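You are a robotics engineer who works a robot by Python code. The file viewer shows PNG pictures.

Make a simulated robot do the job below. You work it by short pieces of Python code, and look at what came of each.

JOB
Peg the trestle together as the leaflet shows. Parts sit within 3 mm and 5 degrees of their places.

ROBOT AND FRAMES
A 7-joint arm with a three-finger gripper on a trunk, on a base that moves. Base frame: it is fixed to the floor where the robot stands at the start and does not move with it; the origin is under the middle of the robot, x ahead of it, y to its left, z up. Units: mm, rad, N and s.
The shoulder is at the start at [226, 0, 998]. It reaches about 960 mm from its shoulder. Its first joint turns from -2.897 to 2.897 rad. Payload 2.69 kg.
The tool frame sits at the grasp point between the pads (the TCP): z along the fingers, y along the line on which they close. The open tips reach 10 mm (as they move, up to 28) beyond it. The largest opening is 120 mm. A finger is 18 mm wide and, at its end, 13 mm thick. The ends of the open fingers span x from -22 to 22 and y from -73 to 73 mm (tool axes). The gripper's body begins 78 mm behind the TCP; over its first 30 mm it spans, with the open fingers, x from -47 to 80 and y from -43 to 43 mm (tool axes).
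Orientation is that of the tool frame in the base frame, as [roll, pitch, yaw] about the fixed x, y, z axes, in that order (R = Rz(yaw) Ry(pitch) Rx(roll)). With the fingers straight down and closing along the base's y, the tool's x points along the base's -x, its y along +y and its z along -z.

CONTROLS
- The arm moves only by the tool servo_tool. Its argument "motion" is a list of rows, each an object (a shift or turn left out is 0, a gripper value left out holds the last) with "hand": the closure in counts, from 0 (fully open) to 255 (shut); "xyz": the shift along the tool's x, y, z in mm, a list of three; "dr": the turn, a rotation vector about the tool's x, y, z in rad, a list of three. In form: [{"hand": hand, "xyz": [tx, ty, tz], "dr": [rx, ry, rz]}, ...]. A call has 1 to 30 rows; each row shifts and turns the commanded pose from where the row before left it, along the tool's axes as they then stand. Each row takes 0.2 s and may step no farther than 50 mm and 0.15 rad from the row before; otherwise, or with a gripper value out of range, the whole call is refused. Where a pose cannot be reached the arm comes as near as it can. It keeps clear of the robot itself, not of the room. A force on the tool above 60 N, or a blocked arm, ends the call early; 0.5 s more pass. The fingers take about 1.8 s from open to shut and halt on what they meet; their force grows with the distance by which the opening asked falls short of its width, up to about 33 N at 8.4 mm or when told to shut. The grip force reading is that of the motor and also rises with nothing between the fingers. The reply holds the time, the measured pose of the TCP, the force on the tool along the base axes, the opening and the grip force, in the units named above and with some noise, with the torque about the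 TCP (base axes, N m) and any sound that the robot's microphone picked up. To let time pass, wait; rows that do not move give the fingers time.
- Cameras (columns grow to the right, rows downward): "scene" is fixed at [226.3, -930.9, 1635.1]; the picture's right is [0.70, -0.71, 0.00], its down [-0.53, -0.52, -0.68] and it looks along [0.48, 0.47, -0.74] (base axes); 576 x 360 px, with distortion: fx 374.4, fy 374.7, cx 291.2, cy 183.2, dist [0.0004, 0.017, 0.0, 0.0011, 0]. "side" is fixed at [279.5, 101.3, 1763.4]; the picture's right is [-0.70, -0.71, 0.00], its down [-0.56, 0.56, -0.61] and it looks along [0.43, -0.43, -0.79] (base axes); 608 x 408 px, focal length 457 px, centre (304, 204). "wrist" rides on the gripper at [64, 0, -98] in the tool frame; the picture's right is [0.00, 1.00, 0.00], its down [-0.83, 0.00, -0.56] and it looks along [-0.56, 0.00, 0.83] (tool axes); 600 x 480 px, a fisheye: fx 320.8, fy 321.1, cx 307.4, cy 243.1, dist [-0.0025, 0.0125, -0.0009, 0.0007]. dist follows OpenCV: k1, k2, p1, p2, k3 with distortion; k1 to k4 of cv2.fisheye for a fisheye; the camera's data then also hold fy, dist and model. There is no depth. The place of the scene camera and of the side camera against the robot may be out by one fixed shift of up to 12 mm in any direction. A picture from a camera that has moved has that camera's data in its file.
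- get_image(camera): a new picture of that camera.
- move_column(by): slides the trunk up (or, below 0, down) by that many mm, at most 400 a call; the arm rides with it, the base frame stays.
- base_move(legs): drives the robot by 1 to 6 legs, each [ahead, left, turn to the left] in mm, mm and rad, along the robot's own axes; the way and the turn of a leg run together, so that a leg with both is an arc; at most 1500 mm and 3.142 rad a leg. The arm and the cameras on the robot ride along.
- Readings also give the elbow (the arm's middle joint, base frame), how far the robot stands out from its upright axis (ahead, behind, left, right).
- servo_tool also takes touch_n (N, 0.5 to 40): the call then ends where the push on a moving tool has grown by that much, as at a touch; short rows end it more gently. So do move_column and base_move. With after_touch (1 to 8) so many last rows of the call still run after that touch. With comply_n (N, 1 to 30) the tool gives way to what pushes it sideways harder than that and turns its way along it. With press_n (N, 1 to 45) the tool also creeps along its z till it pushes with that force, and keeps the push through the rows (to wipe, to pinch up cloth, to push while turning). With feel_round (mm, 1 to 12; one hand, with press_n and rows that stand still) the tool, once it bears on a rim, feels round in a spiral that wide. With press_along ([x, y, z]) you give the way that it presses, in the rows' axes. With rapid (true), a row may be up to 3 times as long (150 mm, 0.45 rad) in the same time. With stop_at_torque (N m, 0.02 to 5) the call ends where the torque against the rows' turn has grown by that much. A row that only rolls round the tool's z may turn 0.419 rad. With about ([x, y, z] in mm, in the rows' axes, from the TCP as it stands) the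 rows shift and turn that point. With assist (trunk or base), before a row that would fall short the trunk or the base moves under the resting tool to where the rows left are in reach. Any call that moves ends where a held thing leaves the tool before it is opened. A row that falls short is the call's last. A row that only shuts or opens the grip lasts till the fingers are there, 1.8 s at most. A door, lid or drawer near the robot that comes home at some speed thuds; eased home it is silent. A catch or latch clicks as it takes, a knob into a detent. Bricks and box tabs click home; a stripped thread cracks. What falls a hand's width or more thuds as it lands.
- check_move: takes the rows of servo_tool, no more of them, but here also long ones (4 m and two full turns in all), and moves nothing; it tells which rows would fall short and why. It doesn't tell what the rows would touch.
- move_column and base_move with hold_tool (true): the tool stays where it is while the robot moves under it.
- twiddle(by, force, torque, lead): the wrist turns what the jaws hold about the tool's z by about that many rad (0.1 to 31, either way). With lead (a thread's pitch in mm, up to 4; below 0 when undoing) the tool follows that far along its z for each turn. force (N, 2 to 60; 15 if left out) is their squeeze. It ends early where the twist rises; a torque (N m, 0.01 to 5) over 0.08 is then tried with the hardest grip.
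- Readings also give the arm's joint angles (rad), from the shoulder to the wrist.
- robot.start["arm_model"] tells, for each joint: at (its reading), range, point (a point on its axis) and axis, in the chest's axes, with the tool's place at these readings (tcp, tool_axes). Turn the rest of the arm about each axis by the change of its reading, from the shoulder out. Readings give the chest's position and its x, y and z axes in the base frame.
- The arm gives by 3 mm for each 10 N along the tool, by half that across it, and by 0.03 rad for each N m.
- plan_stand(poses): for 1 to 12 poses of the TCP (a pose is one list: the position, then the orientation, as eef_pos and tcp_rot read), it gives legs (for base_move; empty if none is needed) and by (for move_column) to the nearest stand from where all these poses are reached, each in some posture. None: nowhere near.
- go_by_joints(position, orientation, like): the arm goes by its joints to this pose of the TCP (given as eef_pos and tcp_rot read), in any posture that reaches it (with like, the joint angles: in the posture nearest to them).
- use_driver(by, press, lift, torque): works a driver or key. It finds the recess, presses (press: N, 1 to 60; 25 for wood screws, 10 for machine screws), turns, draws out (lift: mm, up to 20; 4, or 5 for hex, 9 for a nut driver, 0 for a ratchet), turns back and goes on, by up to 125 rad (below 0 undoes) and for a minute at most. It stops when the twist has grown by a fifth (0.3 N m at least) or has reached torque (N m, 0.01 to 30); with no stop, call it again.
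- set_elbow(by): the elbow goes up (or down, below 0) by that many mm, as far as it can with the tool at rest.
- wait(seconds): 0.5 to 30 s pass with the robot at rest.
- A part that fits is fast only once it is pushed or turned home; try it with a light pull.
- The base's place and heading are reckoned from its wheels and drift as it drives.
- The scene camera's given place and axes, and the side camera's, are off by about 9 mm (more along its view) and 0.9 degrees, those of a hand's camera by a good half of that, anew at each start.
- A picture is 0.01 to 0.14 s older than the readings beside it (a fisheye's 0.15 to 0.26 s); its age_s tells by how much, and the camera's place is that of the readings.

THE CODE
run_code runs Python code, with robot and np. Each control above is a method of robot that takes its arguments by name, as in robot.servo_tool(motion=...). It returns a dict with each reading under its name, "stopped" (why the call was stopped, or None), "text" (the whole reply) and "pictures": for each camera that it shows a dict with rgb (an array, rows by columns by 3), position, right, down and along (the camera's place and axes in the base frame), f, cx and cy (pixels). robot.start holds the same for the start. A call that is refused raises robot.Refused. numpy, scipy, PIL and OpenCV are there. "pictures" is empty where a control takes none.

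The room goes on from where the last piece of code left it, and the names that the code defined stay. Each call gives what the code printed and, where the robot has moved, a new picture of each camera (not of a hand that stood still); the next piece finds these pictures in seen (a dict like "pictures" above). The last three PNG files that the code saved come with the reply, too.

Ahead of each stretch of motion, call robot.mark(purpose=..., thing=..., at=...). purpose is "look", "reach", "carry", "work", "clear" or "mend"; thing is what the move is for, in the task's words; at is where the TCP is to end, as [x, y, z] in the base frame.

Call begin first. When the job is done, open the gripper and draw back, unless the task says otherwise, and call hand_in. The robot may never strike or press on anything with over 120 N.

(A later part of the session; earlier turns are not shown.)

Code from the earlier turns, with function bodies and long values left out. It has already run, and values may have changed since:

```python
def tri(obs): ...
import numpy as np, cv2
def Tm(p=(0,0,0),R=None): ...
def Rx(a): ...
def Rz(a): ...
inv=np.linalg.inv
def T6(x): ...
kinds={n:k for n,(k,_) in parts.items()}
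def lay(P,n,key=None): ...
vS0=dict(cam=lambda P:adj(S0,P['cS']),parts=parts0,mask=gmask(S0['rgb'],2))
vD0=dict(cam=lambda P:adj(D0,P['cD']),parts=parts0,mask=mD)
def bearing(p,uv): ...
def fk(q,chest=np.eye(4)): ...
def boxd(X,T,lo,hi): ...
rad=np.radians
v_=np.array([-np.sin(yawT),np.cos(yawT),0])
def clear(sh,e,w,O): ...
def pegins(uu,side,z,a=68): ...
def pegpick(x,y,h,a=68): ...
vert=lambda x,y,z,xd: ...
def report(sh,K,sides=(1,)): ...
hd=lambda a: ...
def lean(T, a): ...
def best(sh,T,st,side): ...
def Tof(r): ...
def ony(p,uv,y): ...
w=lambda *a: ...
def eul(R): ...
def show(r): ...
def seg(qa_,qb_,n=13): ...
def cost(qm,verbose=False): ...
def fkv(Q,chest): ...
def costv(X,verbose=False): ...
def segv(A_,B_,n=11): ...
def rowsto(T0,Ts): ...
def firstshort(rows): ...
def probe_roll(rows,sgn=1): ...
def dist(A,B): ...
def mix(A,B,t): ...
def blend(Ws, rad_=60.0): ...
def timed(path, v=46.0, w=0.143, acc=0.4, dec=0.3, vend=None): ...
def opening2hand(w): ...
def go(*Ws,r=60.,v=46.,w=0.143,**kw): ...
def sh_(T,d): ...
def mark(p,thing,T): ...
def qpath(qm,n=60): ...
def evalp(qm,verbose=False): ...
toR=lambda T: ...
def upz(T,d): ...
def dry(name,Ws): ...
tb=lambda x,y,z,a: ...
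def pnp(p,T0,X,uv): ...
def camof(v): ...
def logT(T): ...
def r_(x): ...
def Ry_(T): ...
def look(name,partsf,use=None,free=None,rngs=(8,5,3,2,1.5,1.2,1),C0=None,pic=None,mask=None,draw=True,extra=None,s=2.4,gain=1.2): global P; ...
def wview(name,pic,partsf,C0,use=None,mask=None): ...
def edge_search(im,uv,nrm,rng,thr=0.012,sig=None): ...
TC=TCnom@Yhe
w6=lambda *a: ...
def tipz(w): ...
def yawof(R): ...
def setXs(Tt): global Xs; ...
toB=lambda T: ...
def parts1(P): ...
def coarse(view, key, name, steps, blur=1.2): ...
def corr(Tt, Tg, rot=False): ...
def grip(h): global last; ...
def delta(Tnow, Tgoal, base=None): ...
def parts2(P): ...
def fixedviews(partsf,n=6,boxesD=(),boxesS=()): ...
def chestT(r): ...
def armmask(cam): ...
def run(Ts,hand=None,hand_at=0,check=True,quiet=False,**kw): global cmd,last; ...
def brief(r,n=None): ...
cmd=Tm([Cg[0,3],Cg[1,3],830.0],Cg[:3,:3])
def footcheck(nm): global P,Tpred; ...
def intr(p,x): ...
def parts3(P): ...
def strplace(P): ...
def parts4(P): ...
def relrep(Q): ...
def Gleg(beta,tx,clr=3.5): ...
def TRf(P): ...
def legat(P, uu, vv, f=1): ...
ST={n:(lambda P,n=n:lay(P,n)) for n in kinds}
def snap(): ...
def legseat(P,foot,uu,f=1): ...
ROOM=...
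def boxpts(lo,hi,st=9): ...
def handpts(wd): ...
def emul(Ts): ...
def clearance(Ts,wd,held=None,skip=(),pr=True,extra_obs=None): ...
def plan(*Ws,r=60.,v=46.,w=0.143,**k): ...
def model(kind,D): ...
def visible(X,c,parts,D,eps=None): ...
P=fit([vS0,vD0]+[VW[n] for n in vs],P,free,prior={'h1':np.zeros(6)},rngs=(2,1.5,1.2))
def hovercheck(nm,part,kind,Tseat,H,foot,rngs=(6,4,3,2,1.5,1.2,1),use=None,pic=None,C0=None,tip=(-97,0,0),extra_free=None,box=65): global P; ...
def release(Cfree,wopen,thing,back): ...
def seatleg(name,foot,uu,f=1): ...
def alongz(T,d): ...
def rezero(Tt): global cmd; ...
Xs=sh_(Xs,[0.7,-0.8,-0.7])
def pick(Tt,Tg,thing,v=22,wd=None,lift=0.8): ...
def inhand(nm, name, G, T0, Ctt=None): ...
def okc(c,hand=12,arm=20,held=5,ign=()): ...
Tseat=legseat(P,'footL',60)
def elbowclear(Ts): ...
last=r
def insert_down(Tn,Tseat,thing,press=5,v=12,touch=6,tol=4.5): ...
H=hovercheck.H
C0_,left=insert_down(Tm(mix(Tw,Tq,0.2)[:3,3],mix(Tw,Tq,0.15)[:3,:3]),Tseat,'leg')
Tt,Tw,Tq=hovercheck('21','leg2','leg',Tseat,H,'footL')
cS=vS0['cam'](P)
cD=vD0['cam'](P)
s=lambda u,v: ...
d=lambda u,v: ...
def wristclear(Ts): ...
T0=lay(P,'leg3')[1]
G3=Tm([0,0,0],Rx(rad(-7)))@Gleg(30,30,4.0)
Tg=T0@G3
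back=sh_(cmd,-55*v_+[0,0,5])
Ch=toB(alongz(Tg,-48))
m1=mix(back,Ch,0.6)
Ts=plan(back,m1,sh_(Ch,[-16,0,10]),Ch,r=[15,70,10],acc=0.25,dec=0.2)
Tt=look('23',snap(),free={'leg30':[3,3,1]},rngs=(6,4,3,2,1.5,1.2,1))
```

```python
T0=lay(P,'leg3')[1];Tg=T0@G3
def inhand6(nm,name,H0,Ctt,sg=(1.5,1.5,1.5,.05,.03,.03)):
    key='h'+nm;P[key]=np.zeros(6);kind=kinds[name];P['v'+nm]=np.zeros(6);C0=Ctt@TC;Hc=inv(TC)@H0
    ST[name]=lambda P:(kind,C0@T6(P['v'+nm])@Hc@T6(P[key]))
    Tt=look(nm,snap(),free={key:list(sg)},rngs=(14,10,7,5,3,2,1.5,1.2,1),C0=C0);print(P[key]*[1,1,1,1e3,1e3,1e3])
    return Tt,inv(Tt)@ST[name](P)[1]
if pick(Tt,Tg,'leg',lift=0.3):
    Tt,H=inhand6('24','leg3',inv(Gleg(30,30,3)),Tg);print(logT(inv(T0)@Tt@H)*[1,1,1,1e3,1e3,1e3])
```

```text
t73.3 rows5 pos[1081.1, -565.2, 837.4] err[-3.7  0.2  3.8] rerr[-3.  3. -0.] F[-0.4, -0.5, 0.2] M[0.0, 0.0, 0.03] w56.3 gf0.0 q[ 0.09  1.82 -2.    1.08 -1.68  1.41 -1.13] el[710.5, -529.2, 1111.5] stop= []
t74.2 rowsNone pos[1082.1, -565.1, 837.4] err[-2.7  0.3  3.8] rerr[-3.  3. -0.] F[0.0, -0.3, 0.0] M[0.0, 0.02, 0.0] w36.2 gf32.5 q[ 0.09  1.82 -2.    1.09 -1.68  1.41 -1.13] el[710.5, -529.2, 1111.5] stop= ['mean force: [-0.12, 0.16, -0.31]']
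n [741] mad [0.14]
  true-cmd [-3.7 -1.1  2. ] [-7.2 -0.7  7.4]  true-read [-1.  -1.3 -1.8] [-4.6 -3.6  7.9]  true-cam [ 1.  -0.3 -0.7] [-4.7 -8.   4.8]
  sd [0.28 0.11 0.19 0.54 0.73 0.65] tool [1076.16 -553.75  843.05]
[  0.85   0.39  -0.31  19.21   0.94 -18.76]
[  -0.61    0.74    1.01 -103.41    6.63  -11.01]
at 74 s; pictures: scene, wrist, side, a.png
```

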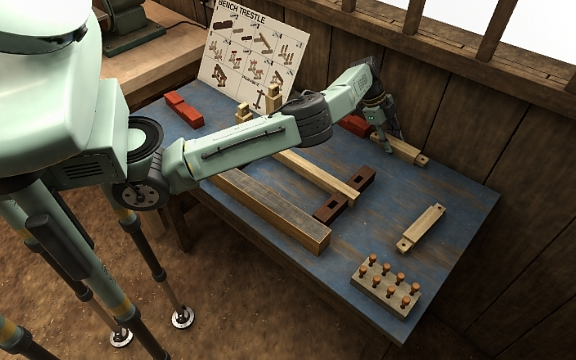

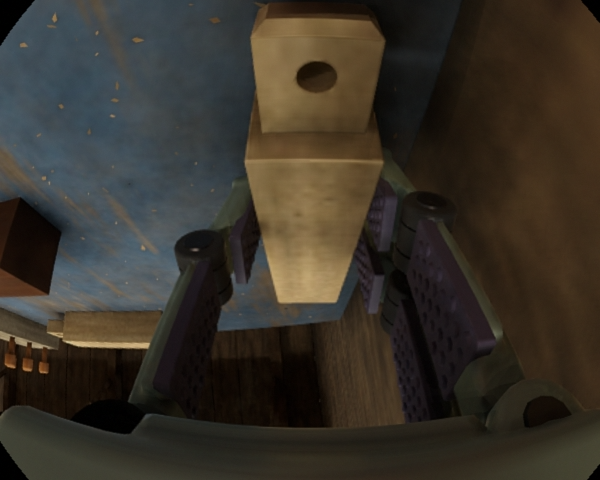

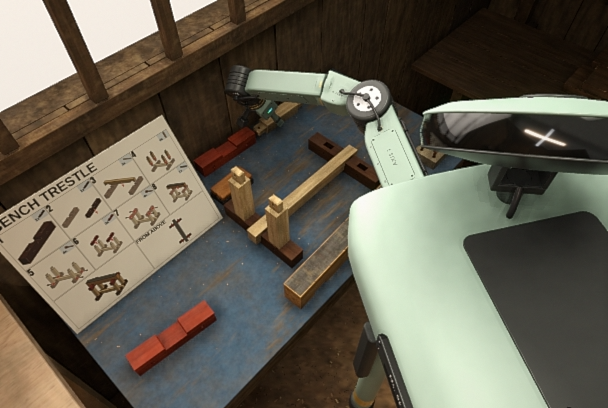

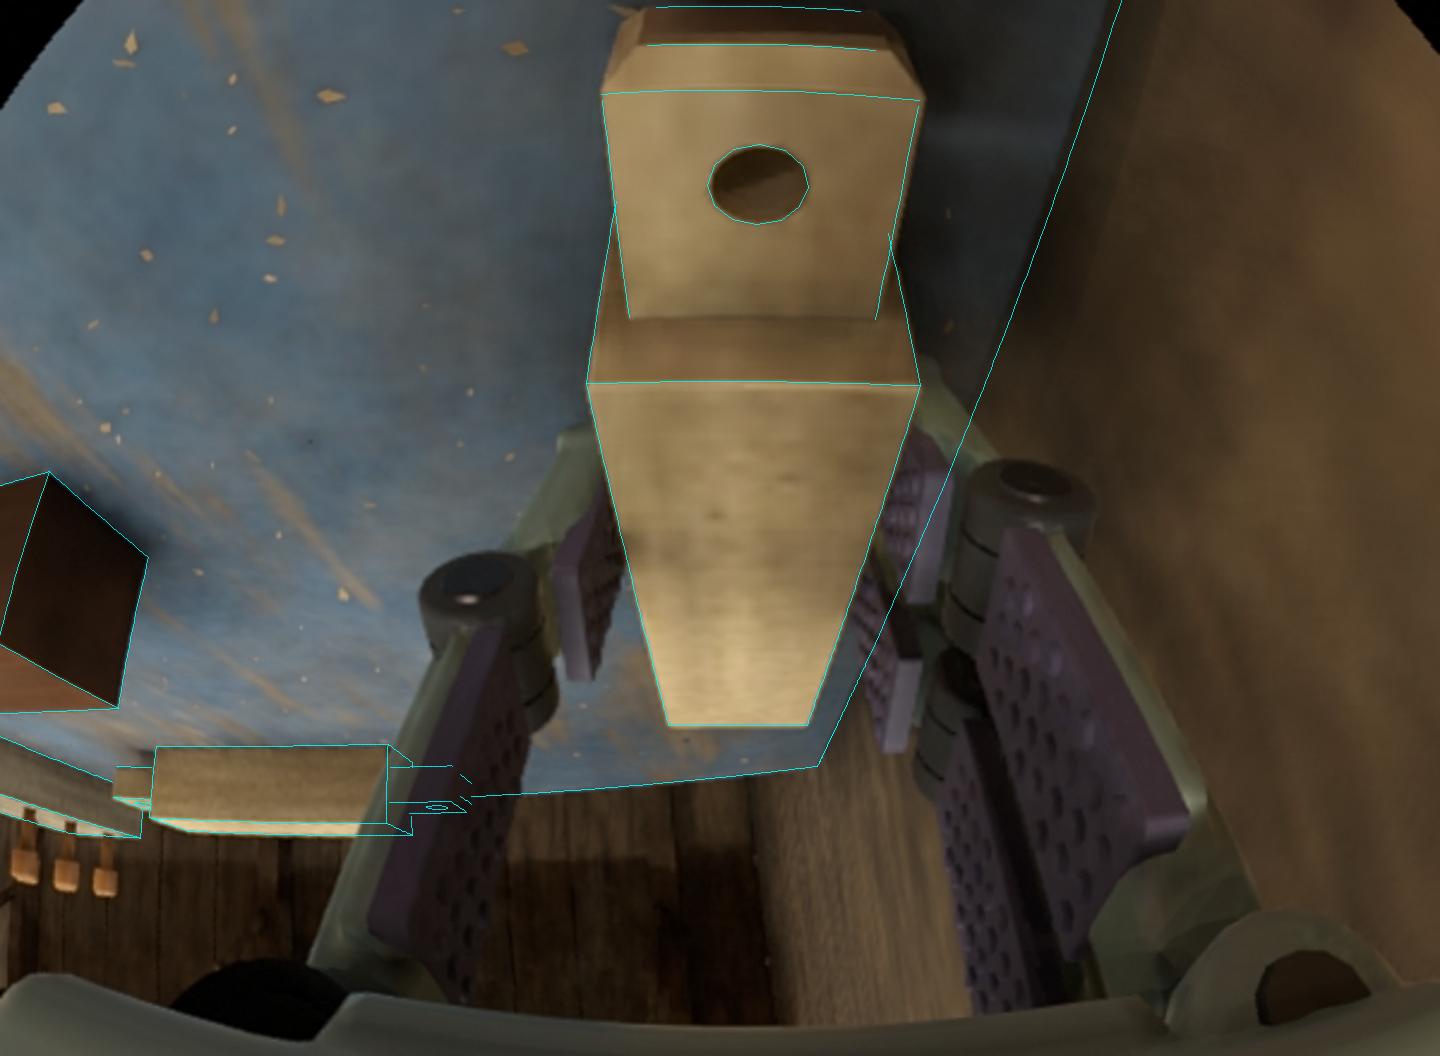

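```python
Tseat=legseat(P,'footR',60);Cg=toB(Tseat@inv(H));Cg=sh_(Cg,[1.5,0,-1])
p1=sh_(cmd,[-55,0,50])
mid=mix(cmd,Cg,0.5);mid[:3,3]=[930,-590,Cg[2,3]+50]
Ts=plan(sh_(cmd,[-5,0,14]),p1,mid,upz(Cg,54),upz(Cg,41),r=[8,40,120,12],acc=0.25)
c=clearance(Ts,36,held=('leg',H),skip=('leg3',));print(wristclear(Ts),elbowclear(Ts+[upz(Cg,-5)]))
if okc(c):
    mark('carry','leg',Cg);r=run(Ts)
    Tt,Tw,Tq=hovercheck('25','leg3','leg',Tseat,H,'footR')
```

```text
rows 16 {'held-table': (1.9, 0), 'hand-table': (9.4, 0), 'held-footR': (10.0, 15), 'arm-sill': (14.6, 0), 'held-head2': (18.0, 0), 'hand-wall': (18.4, 0), 'arm-wall': (31.4, 0)} lim [2.14 0.22 0.57 0.95 1.19 0.13 1.33] qend [ 0.72  1.63 -1.52  0.99 -0.5   1.86 -1.67]
{'wall': (26, 0), 'sill': (8, 0), 'leaflet': (157, 0), 'prop': (157, 0)} (130, 'beam', array([ 540., -675., 1049.]))
t77.9 rows16 pos[875.1, -610.3, 975.4] err[-3.1  0.7  4. ] rerr[-0.  6. -2.] F[-0.8, -0.7, -1.0] M[-0.02, 0.02, -0.01] w36.2 gf33.2 q[ 0.72  1.55 -1.36  1.   -0.63  1.91 -1.58] el[546.6, -682.8, 1037.4] stop= []
n [1719] mad [0.22]
  true-cmd [-2.  -1.3  0.6] [-4.1 -2.6 -5. ]  true-read [ 1.1 -2.  -3.5] [-3.8 -8.6 -3.2]  true-cam [ 1.1 -1.5 -4.2] [-1.9 -5.6 -5.2]
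  sd [0.13 0.12 0.07 0.36 0.31 0.21] tool [ 871.87 -602.65  979.35]
slip   [ 0.51  0.04  0.62  7.81 -7.22 -1.32]
wrist  [-0.5 -2.  41.   3.  -1.1  2.9 -0.4 -1.7 41. ]
fixed  [-0.8 -2.6 41.  -0.8 -5.3 -0.6 -0.3 -2.7 41. ] [ 0.68  0.35  0.29 13.53  5.6   5.4 ]
at 78 s; pictures: scene, wrist, side, a.png, b.png
```

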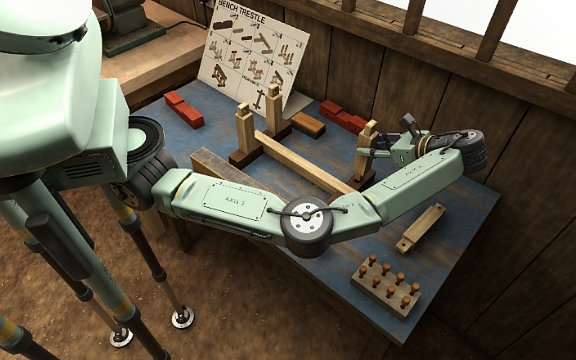

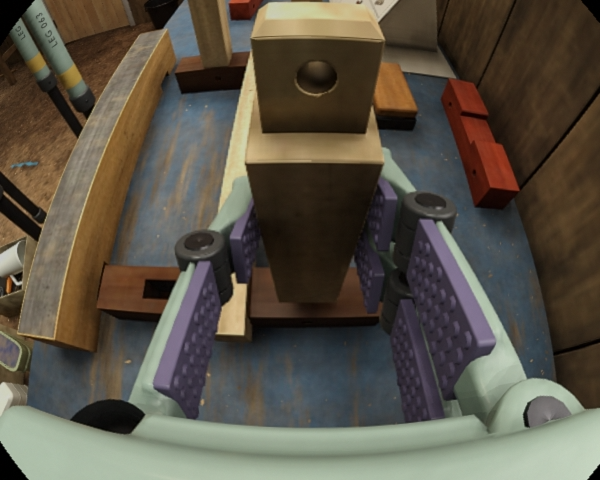

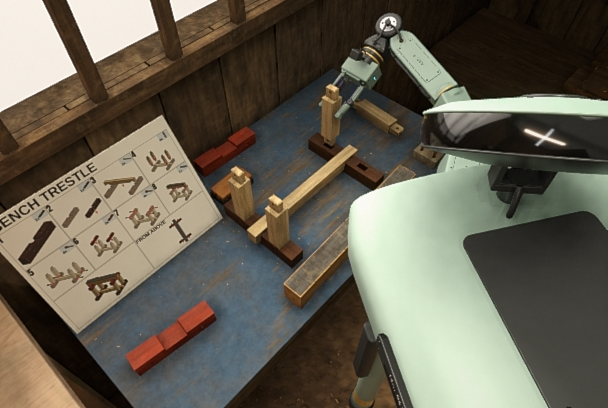

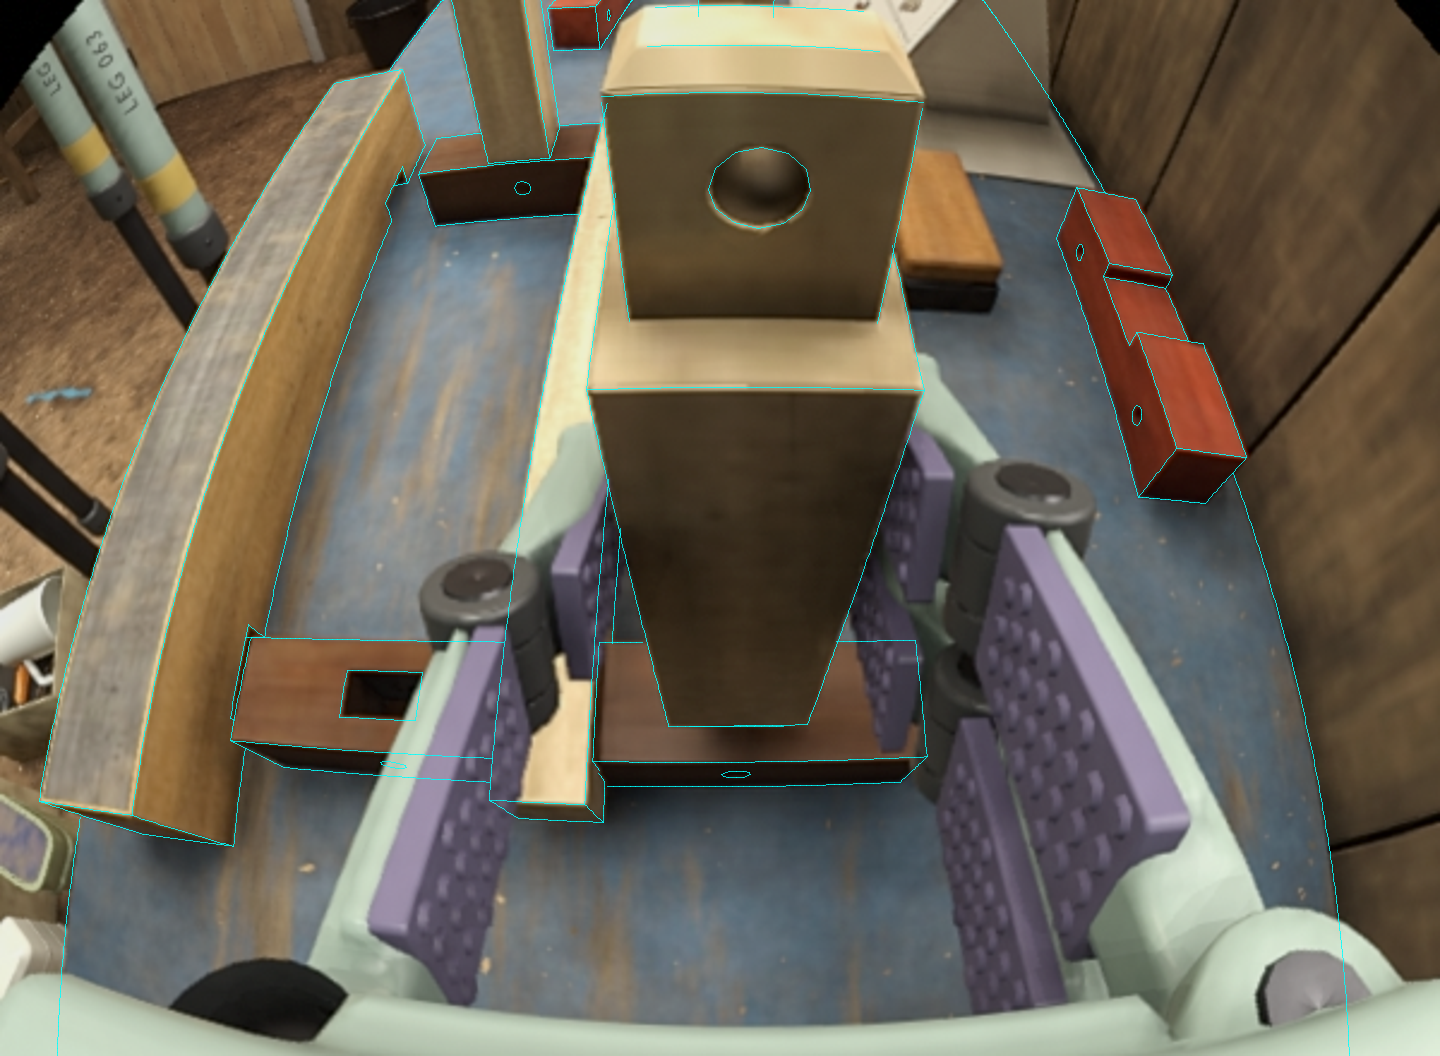

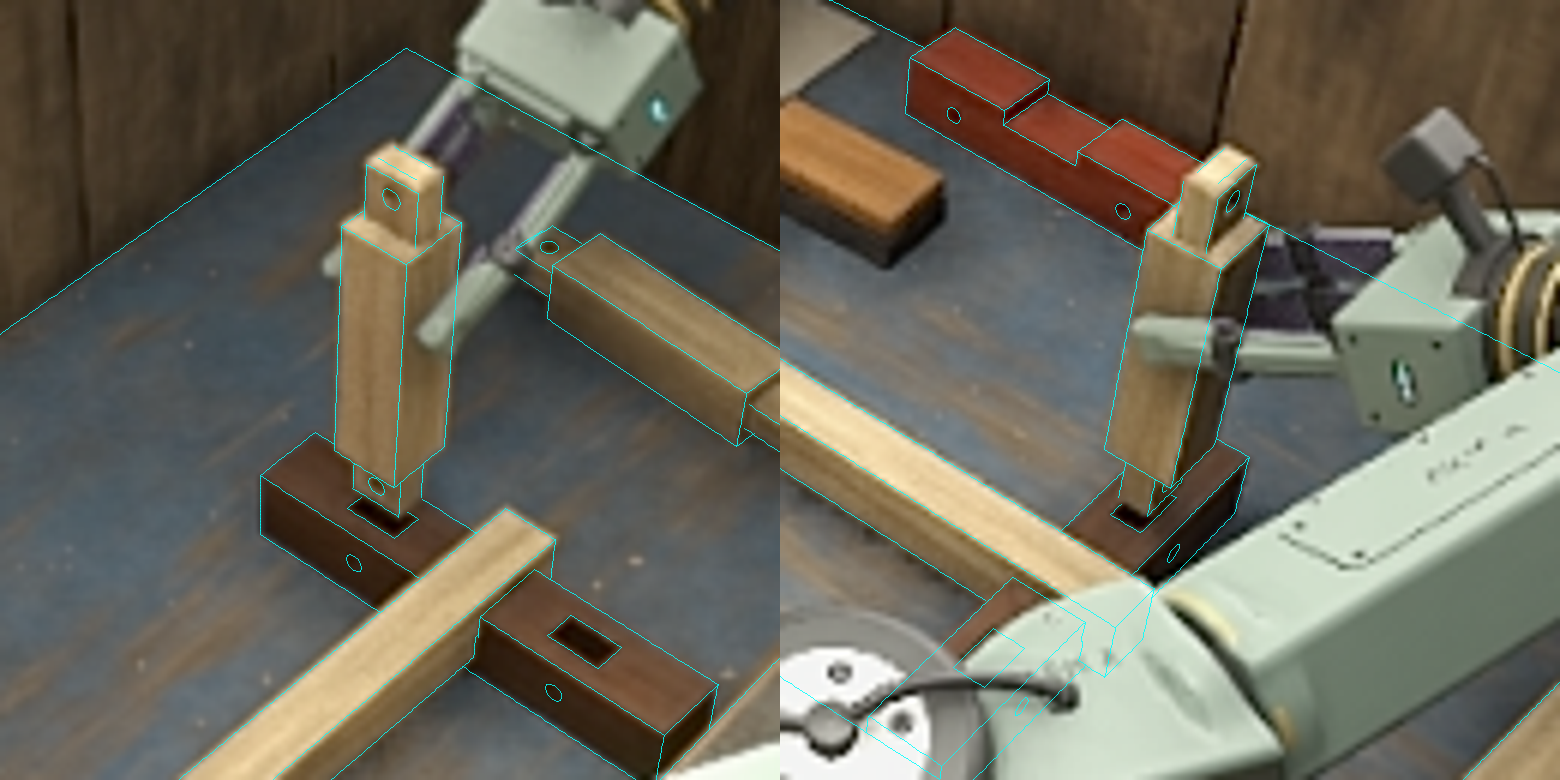

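```python
H=hovercheck.H
C0_,left=insert_down(Tm(mix(Tw,Tq,0.2)[:3,3],mix(Tw,Tq,0.15)[:3,:3]),Tseat,'leg',tol=6.5)
Tt,Tw,Tq=hovercheck('26','leg3','leg',Tseat,H,'footR')
```

```text
t80.6 rows7 pos[875.7, -608.8, 934.6] err[-3.  0.  0.] rerr[ 0.  1. -2.] F[0.8, 0.1, -0.9] M[0.0, -0.05, -0.01] w36.2 gf32.7 q[ 0.73  1.5  -1.4   1.03 -0.67  1.87 -1.63] el[538.7, -678.1, 1020.3] stop=stopped in row 7: the force on the tool changed by as much as was asked; the commanded pose now lies on the ro []
left 4.2
t81.5 rows4 pos[875.7, -608.9, 934.1] err[-3.  -0.1  4.5] rerr[1. 2. 1.] F[0.9, -0.6, 7.1] M[0.0, 0.05, -0.03] w36.2 gf32.9 q[ 0.73  1.5  -1.4   1.03 -0.67  1.87 -1.64] el[539.0, -681.2, 1017.4] stop= ['mean force: [0.51, -0.24, 7.63]']
n [1642] mad [0.23]
  true-cmd [-2.3 -1.6  0.4] [ 1.2 -3.8 -4.9]  true-read [ 0.6 -1.4 -4.1] [-0.1 -6.  -6. ]  true-cam [ 1.2 -1.8 -3.7] [ 1.1  0.2 -6.5]
  sd [0.1  0.09 0.06 0.31 0.25 0.2 ] tool [ 872.01 -600.65  937.42]
slip   [ 0.12 -0.06 -0.02  2.52 -2.41  1.2 ]
wrist  [-0.1  0.1 -0.8  8.2 -2.   3.1  0.   0.9 -0.8]
fixed  [-0.3 -0.2 -0.  -2.4 -4.9  5.8  0.1 -0.4 -0. ] [ 0.78  0.38  0.32 13.77  6.18  6.52]
at 82 s; pictures: scene, wrist, side, a.png, b.png
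```

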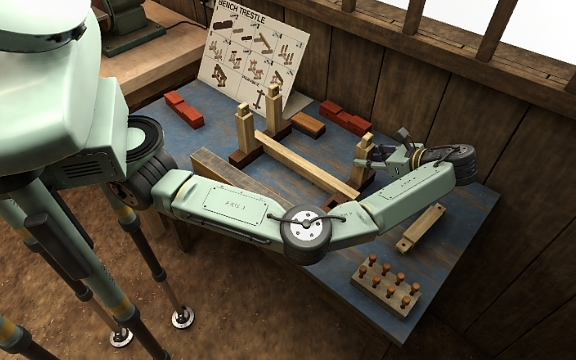

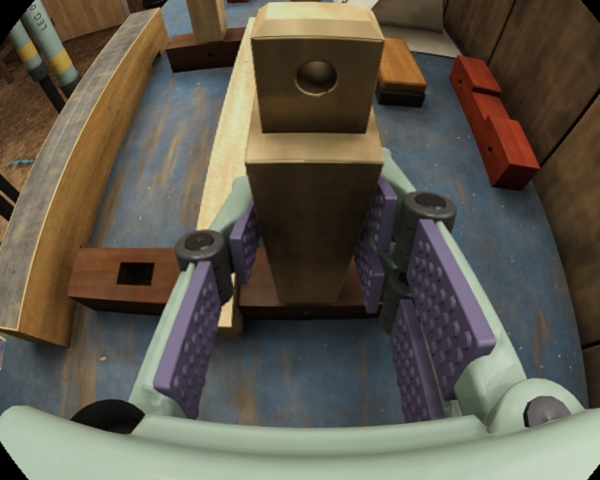

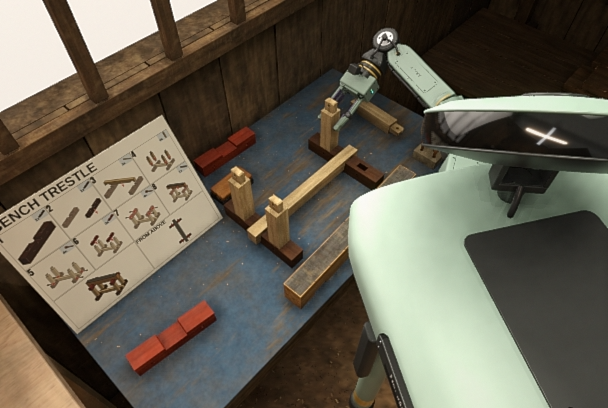

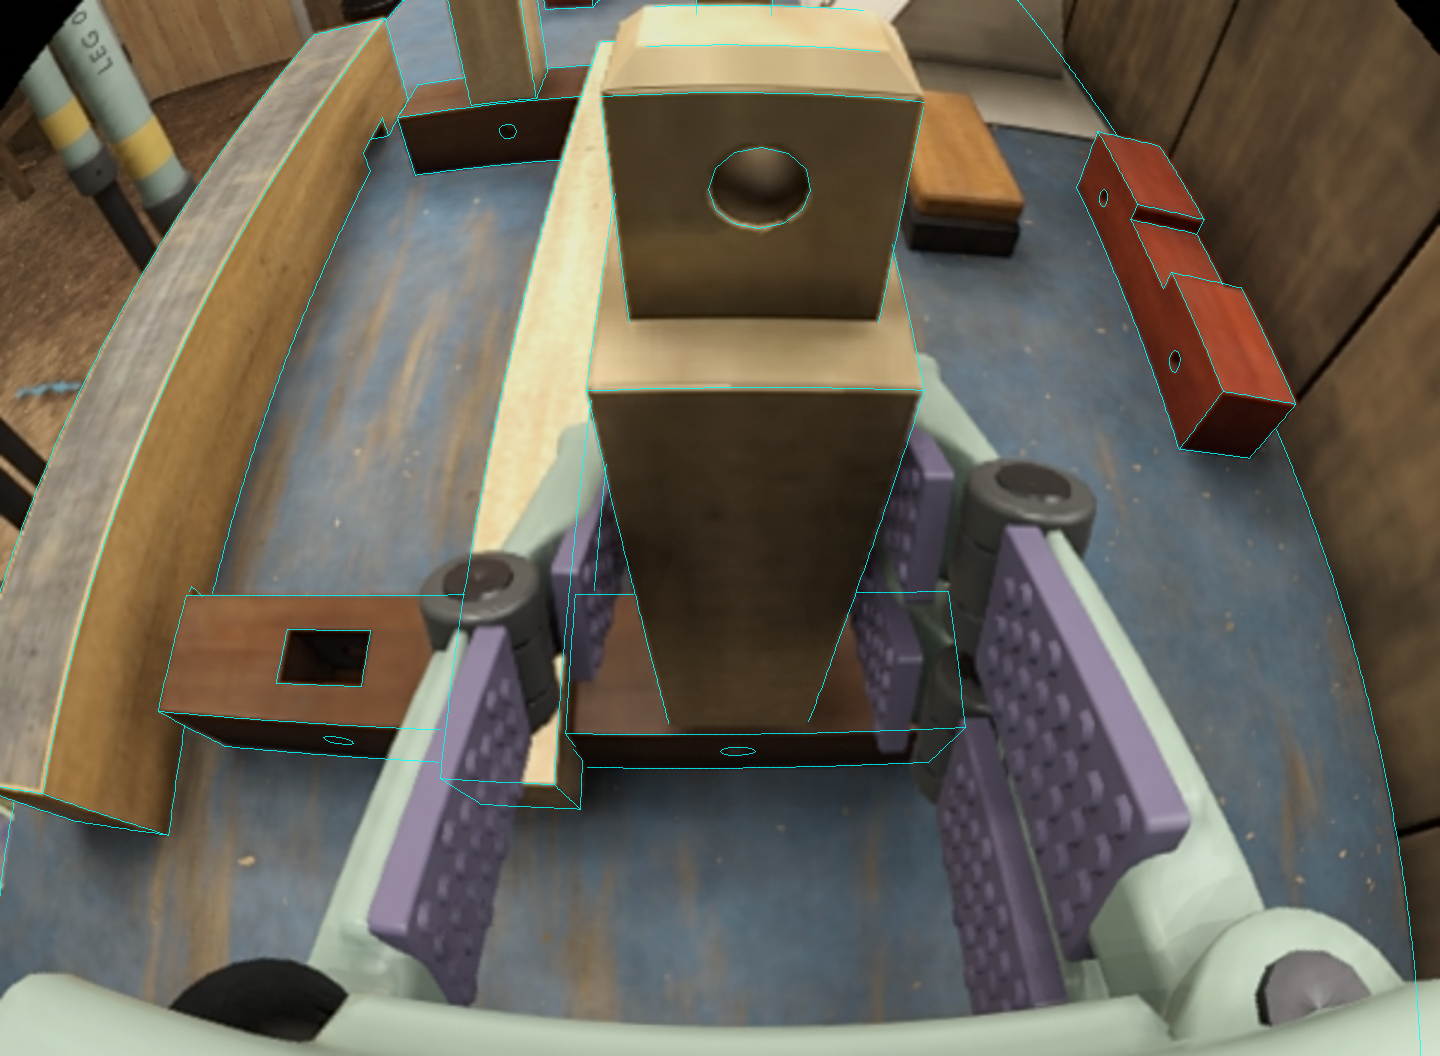

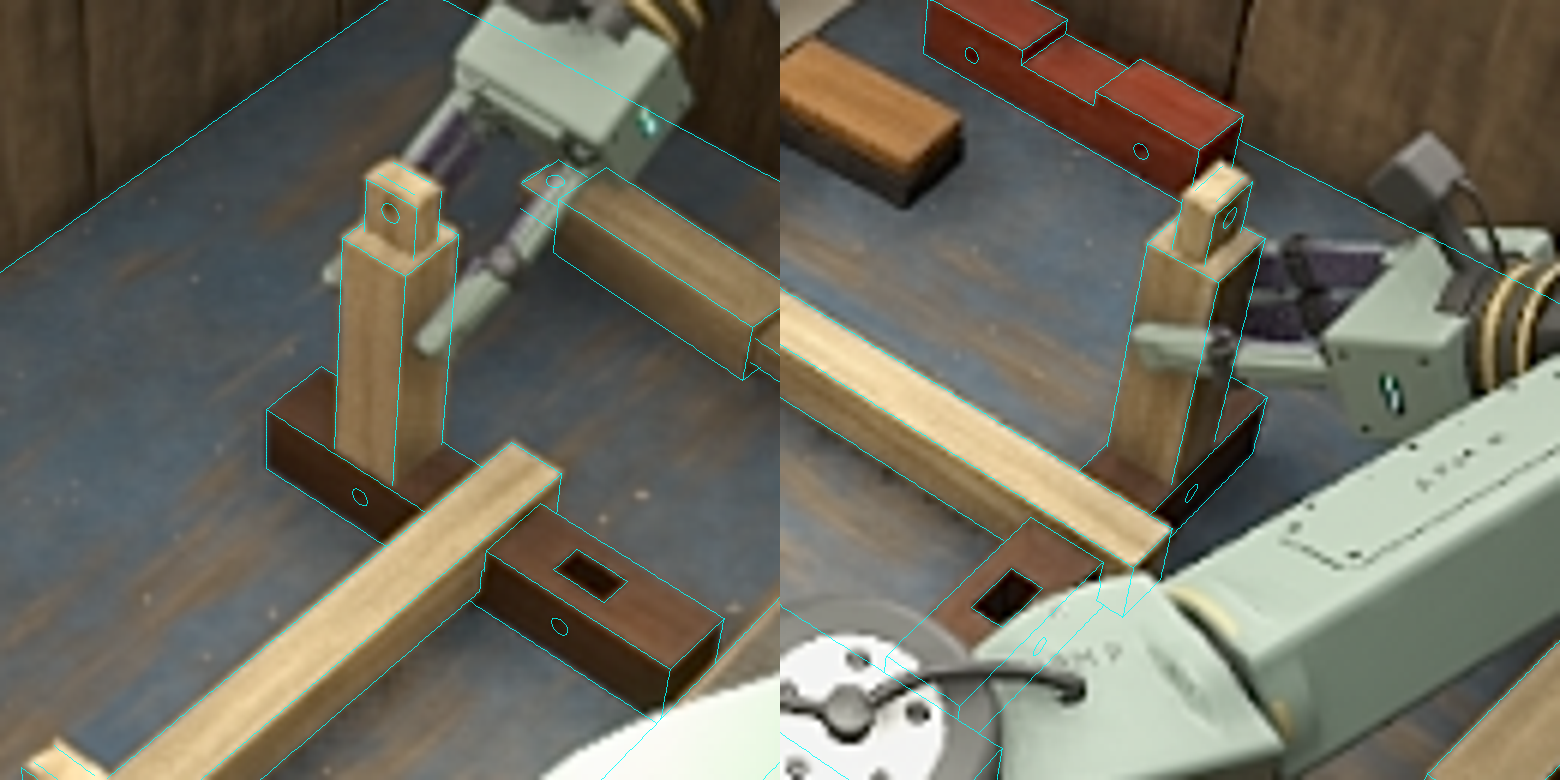

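```python
back=sh_(C0_,-50*v_+[0,0,5])
r=release(upz(C0_,-1),56,'leg',back);seatleg('leg3','footR',60)
Tt=look('27',snap(),free={'sleg3':[.4,.5,.5,.02,.01,.01]},rngs=(10,7,5,3,2,1.5,1.2,1),C0=Tt@TC,draw=False);print(P['sleg3']*[1,1,1,1e3,1e3,1e3]);rezero(Tt)
G4=Gleg(15,12);T0=lay(P,'leg4')[1];Tg=T0@G4;Ch=toB(upz(Tg,42))
back=sh_(cmd,-60*v_+[0,0,5]);m1=mix(back,Ch,0.55);m1[:3,3]=[870,-765,925]
Ts=plan(back,m1,Ch,r=[25,70],acc=0.25)
c=clearance(Ts,56);print(elbowclear(Ts+[toB(Tg)]))
if okc(c,hand=7):
    mark('reach','leg',toB(Tg));r=run(Ts)
    Tt=look('28',snap(),free={'leg40':[3,3,1]},rngs=(8,6,4,3,2,1.5,1.2,1));print(P['leg40'])
```

```text
t83.3 rowsNone pos[876.3, -607.7, 932.7] err[-2.4  1.1 -0.9] rerr[ 2.  3. -0.] F[-0.4, 0.4, -1.0] M[-0.01, 0.02, 0.0] w56.3 gf0.0 q[ 0.73  1.5  -1.4   1.03 -0.67  1.87 -1.63] el[539.0, -681.2, 1017.4] stop= ['mean force: [0.09, 0.11, -0.12]']
n [1725] mad [0.21]
  true-cmd [-2.1 -1.5 -3.5] [ 0.8 -2.1 -4.8]  true-read [ 0.2 -2.6 -2.6] [-1.5 -5.5 -4.6]  true-cam [ 2.1 -2.8 -3.6] [ 0.8 -1.7 -7.2]
  sd [0.09 0.08 0.06 0.29 0.23 0.19] tool [ 872.2  -600.59  937.49]
[-0.94 -0.15 -0.5  -6.82 -5.59  1.45]
rows 19 {'hand-leg3': (9.2, 0), 'hand-leg4': (15.1, 18)} lim [ 2.15  0.22  0.28  0.58  1.94 -0.01  1.16] qend [ 0.37  1.87 -2.29  0.61 -0.92  1.69 -0.44]
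(119, 'beam', array([ 543., -673., 1034.]))
t87.4 rows19 pos[878.0, -796.4, 876.5] err[-3.9  3.5  2. ] rerr[ 5.  4. -3.] F[-0.4, -0.6, -0.3] M[0.03, 0.02, -0.01] w56.3 gf0.1 q[ 0.42  1.84 -2.12  0.65 -1.06  1.73 -0.39] el[627.5, -622.4, 1117.1] stop= []
n [1107] mad [0.25]
  true-cmd [-1.4  3.2  3. ] [ 7.5 -4.  13.9]  true-read [ 2.5 -0.3  1. ] [ 3.  -8.1 16.7]  true-cam [1.7 0.1 1.1] [  0.6 -10.6  14.1]
  sd [0.24 0.13 0.11 0.41 0.78 0.27] tool [ 878.91 -786.93  884.92]
[ 868.87 -789.61   -2.04]
at 87 s; pictures: scene, wrist, side, a.png
```

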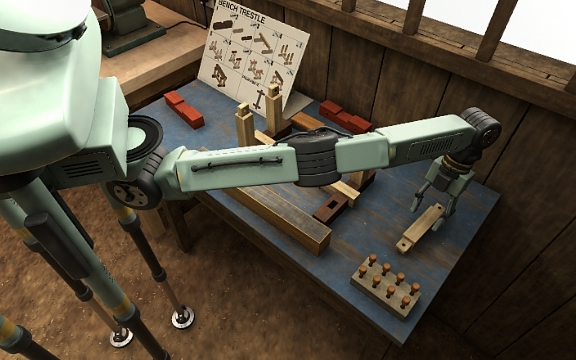

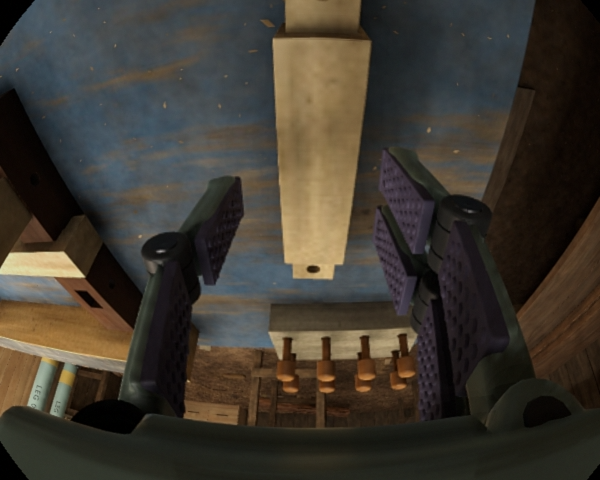

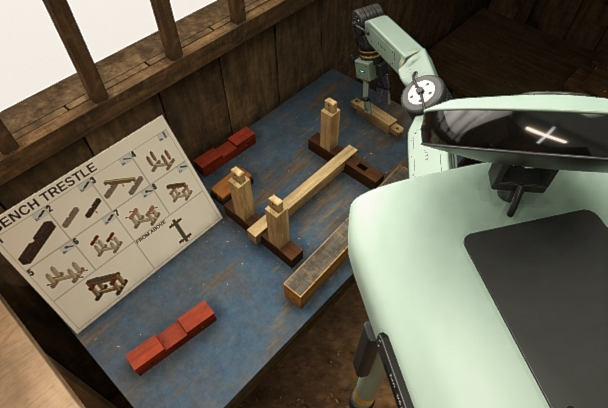

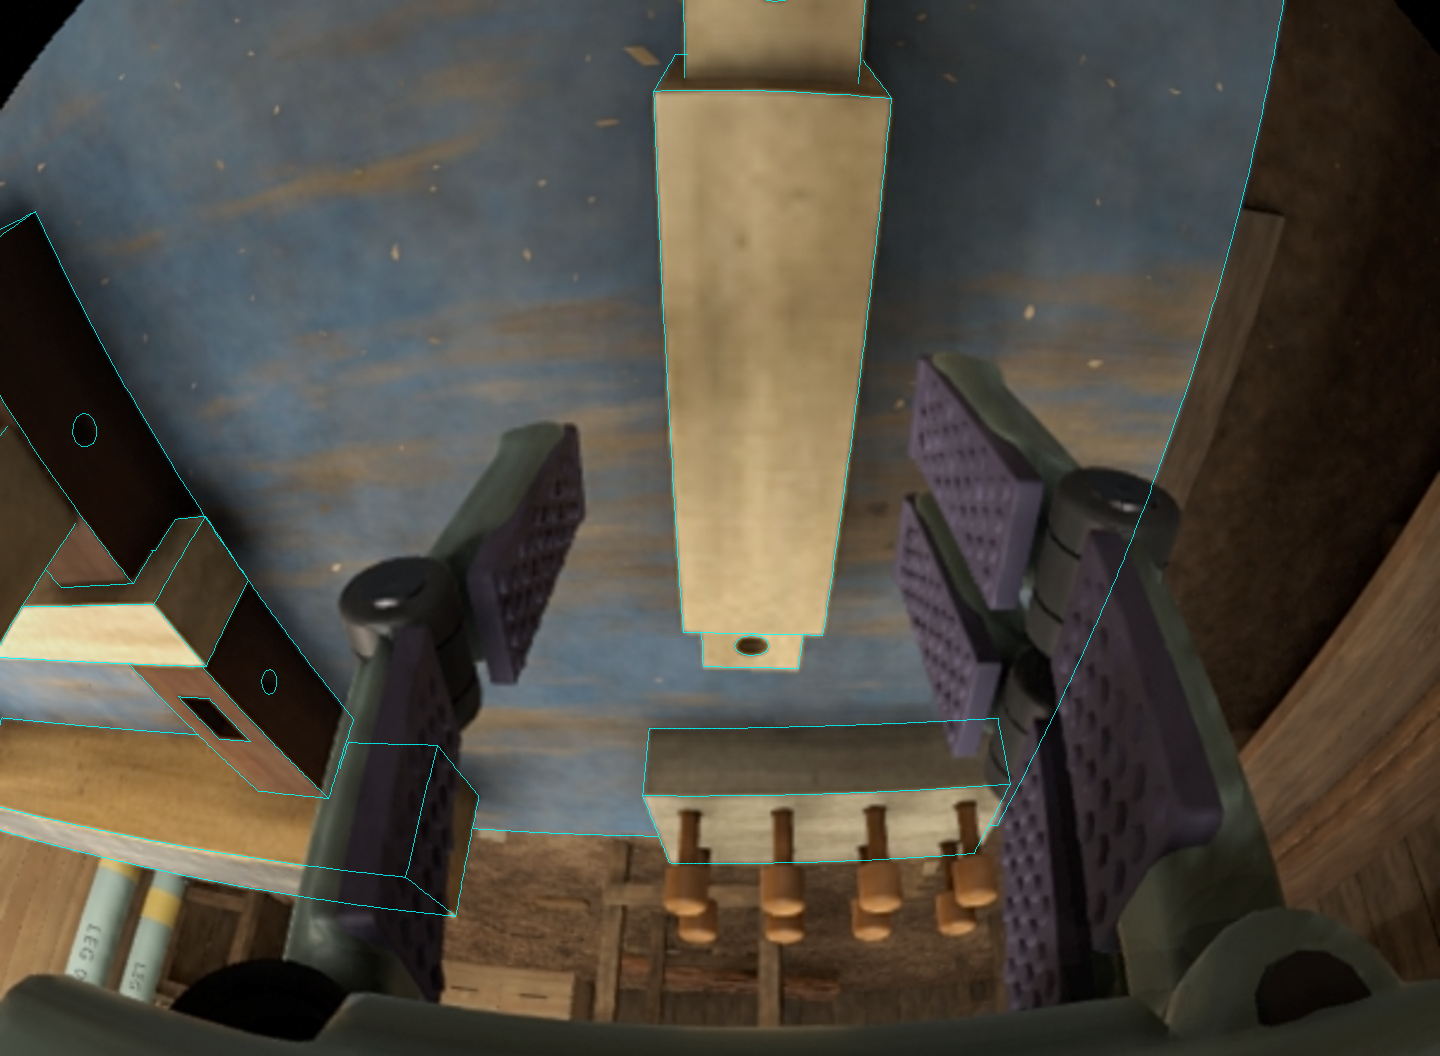

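```python
T0=lay(P,'leg4')[1];Tg=T0@G4
if pick(Tt,Tg,'leg',lift=0.3):
    Tt,H=inhand6('29','leg4',inv(G4),Tg,sg=(1.5,1.5,1.5,.02,.01,.02));print(logT(inv(T0)@Tt@H)*[1,1,1,1e3,1e3,1e3])
    Tseat=legseat(P,'footR',-60);Cg=toB(Tseat@inv(H));Cg=sh_(Cg,[1,-1,-1])
    mid=mix(cmd,Cg,0.55);mid[:3,3]=[800,-720,Cg[2,3]+40]
    Ts=plan(sh_(cmd,[-5,0,50]),mid,upz(Cg,56),upz(Cg,42),r=[35,150,12],acc=0.3)
    c=clearance(Ts,36,held=('leg',H),skip=('leg4',));print(elbowclear(Ts+[upz(Cg,-5)]))
```

```text
t89.8 rows5 pos[882.3, -800.1, 832.5] err[-1.5  3.   2.7] rerr[ 5.  4. -4.] F[0.7, -0.1, 0.6] M[0.01, 0.01, 0.0] w56.3 gf0.0 q[ 0.41  1.77 -2.13  0.63 -1.09  1.67 -0.39] el[633.3, -623.7, 1094.5] stop= []
t90.8 rowsNone pos[882.0, -800.8, 834.3] err[-1.8  2.3  4.5] rerr[ 1.  4. -4.] F[-0.6, -2.0, 3.4] M[0.01, 0.03, 0.04] w36.0 gf33.0 q[ 0.42  1.78 -2.13  0.65 -1.09  1.67 -0.39] el[632.1, -626.5, 1093.0] stop= ['mean force: [-0.25, -0.57, 1.71]']
n [1021] mad [0.19]
  true-cmd [-2.4  1.8  1.9] [-5.7  4.2  2.1]  true-read [-0.6 -0.4 -2.6] [-6.4  0.1  6.1]  true-cam [ 1.3 -1.3 -2.4] [-4.9  1.2  0.4]
  sd [0.24 0.13 0.16 0.38 0.9  0.43] tool [ 879.88 -791.4   839.13]
[-0.92  0.31 -0.3   9.94  2.46 -5.24]
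[-1.91 -1.22 -1.05  4.11  6.47 -3.2 ]
rows 19 {'held-table': (2.6, 0), 'hand-table': (6.7, 0), 'held-footR': (11.0, 18)} lim [1.8  0.25 0.43 0.59 1.77 0.14 1.32] qend [ 1.05  1.54 -1.59  1.33 -0.31  1.86 -1.68]
(160, 'beam', array([ 629., -616., 1104.]))
at 91 s; pictures: scene, wrist, side, a.png
```

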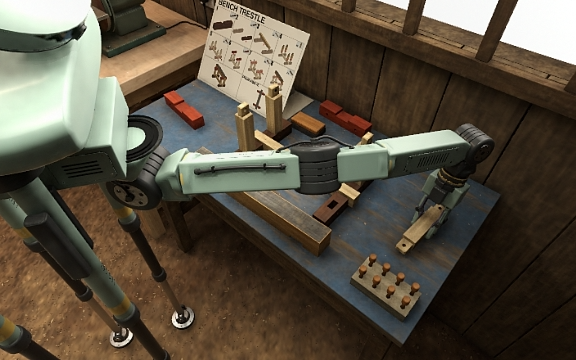

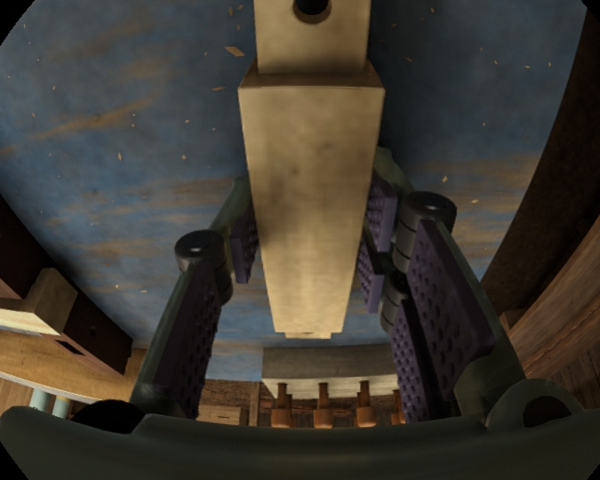

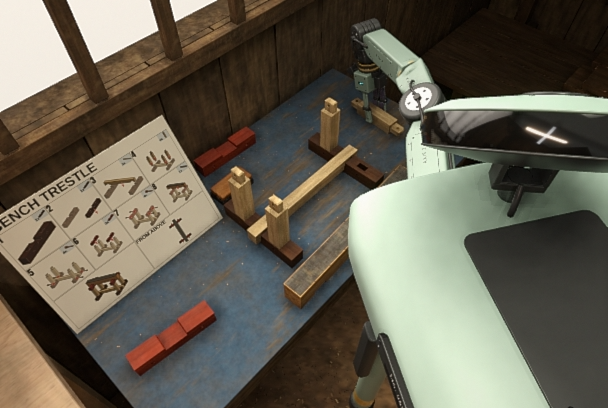

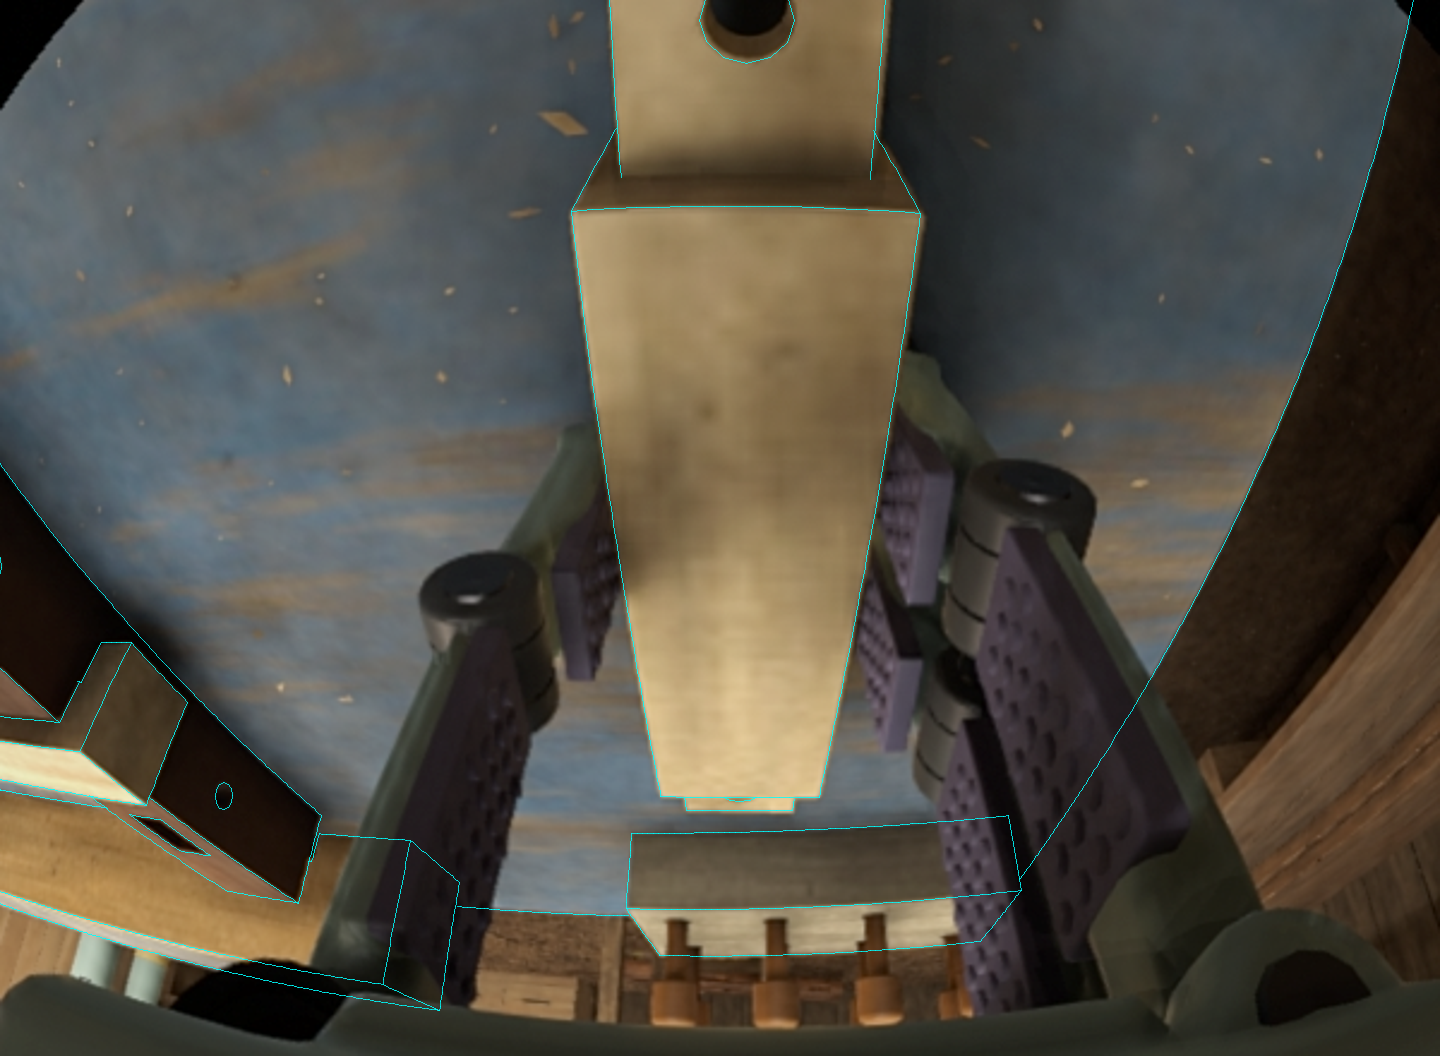

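```python
mark('carry','leg',Cg);r=run(Ts)
Tt,Tw,Tq=hovercheck('30','leg4','leg',Tseat,H,'footR')
```

```text
t95.1 rows19 pos[756.6, -610.3, 960.3] err[-1.7  3.3  4.2] rerr[-2.  3. -0.] F[0.0, 0.4, -0.4] M[-0.05, 0.02, 0.04] w36.0 gf33.0 q[ 1.05  1.42 -1.43  1.34 -0.42  1.9  -1.56] el[428.6, -701.8, 990.3] stop= []
n [1563] mad [0.23]
  true-cmd [-0.6  1.4 -0.1] [-3.7 -1.2 -7.4]  true-read [ 1.2 -1.9 -4.3] [-2.1 -3.9 -7.2]  true-cam [ 2.6 -0.8 -5.4] [-3.7 -0.1 -7.3]
  sd [0.08 0.06 0.04 0.22 0.27 0.2 ] tool [ 753.48 -604.25  963.45]
slip   [  0.25  -0.15   0.98   0.32 -11.45  -1.43]
wrist  [ 0.8 -0.6 41.1  7.7  0.3 -7.   0.7  0.1 41.1]
fixed  [  0.5  -0.8  42.3   1.4  -3.8 -15.7   0.8  -0.7  42.3] [ 0.5   0.26  0.23 11.56  3.66  4.75]
at 95 s; pictures: scene, wrist, side, a.png, b.png
```

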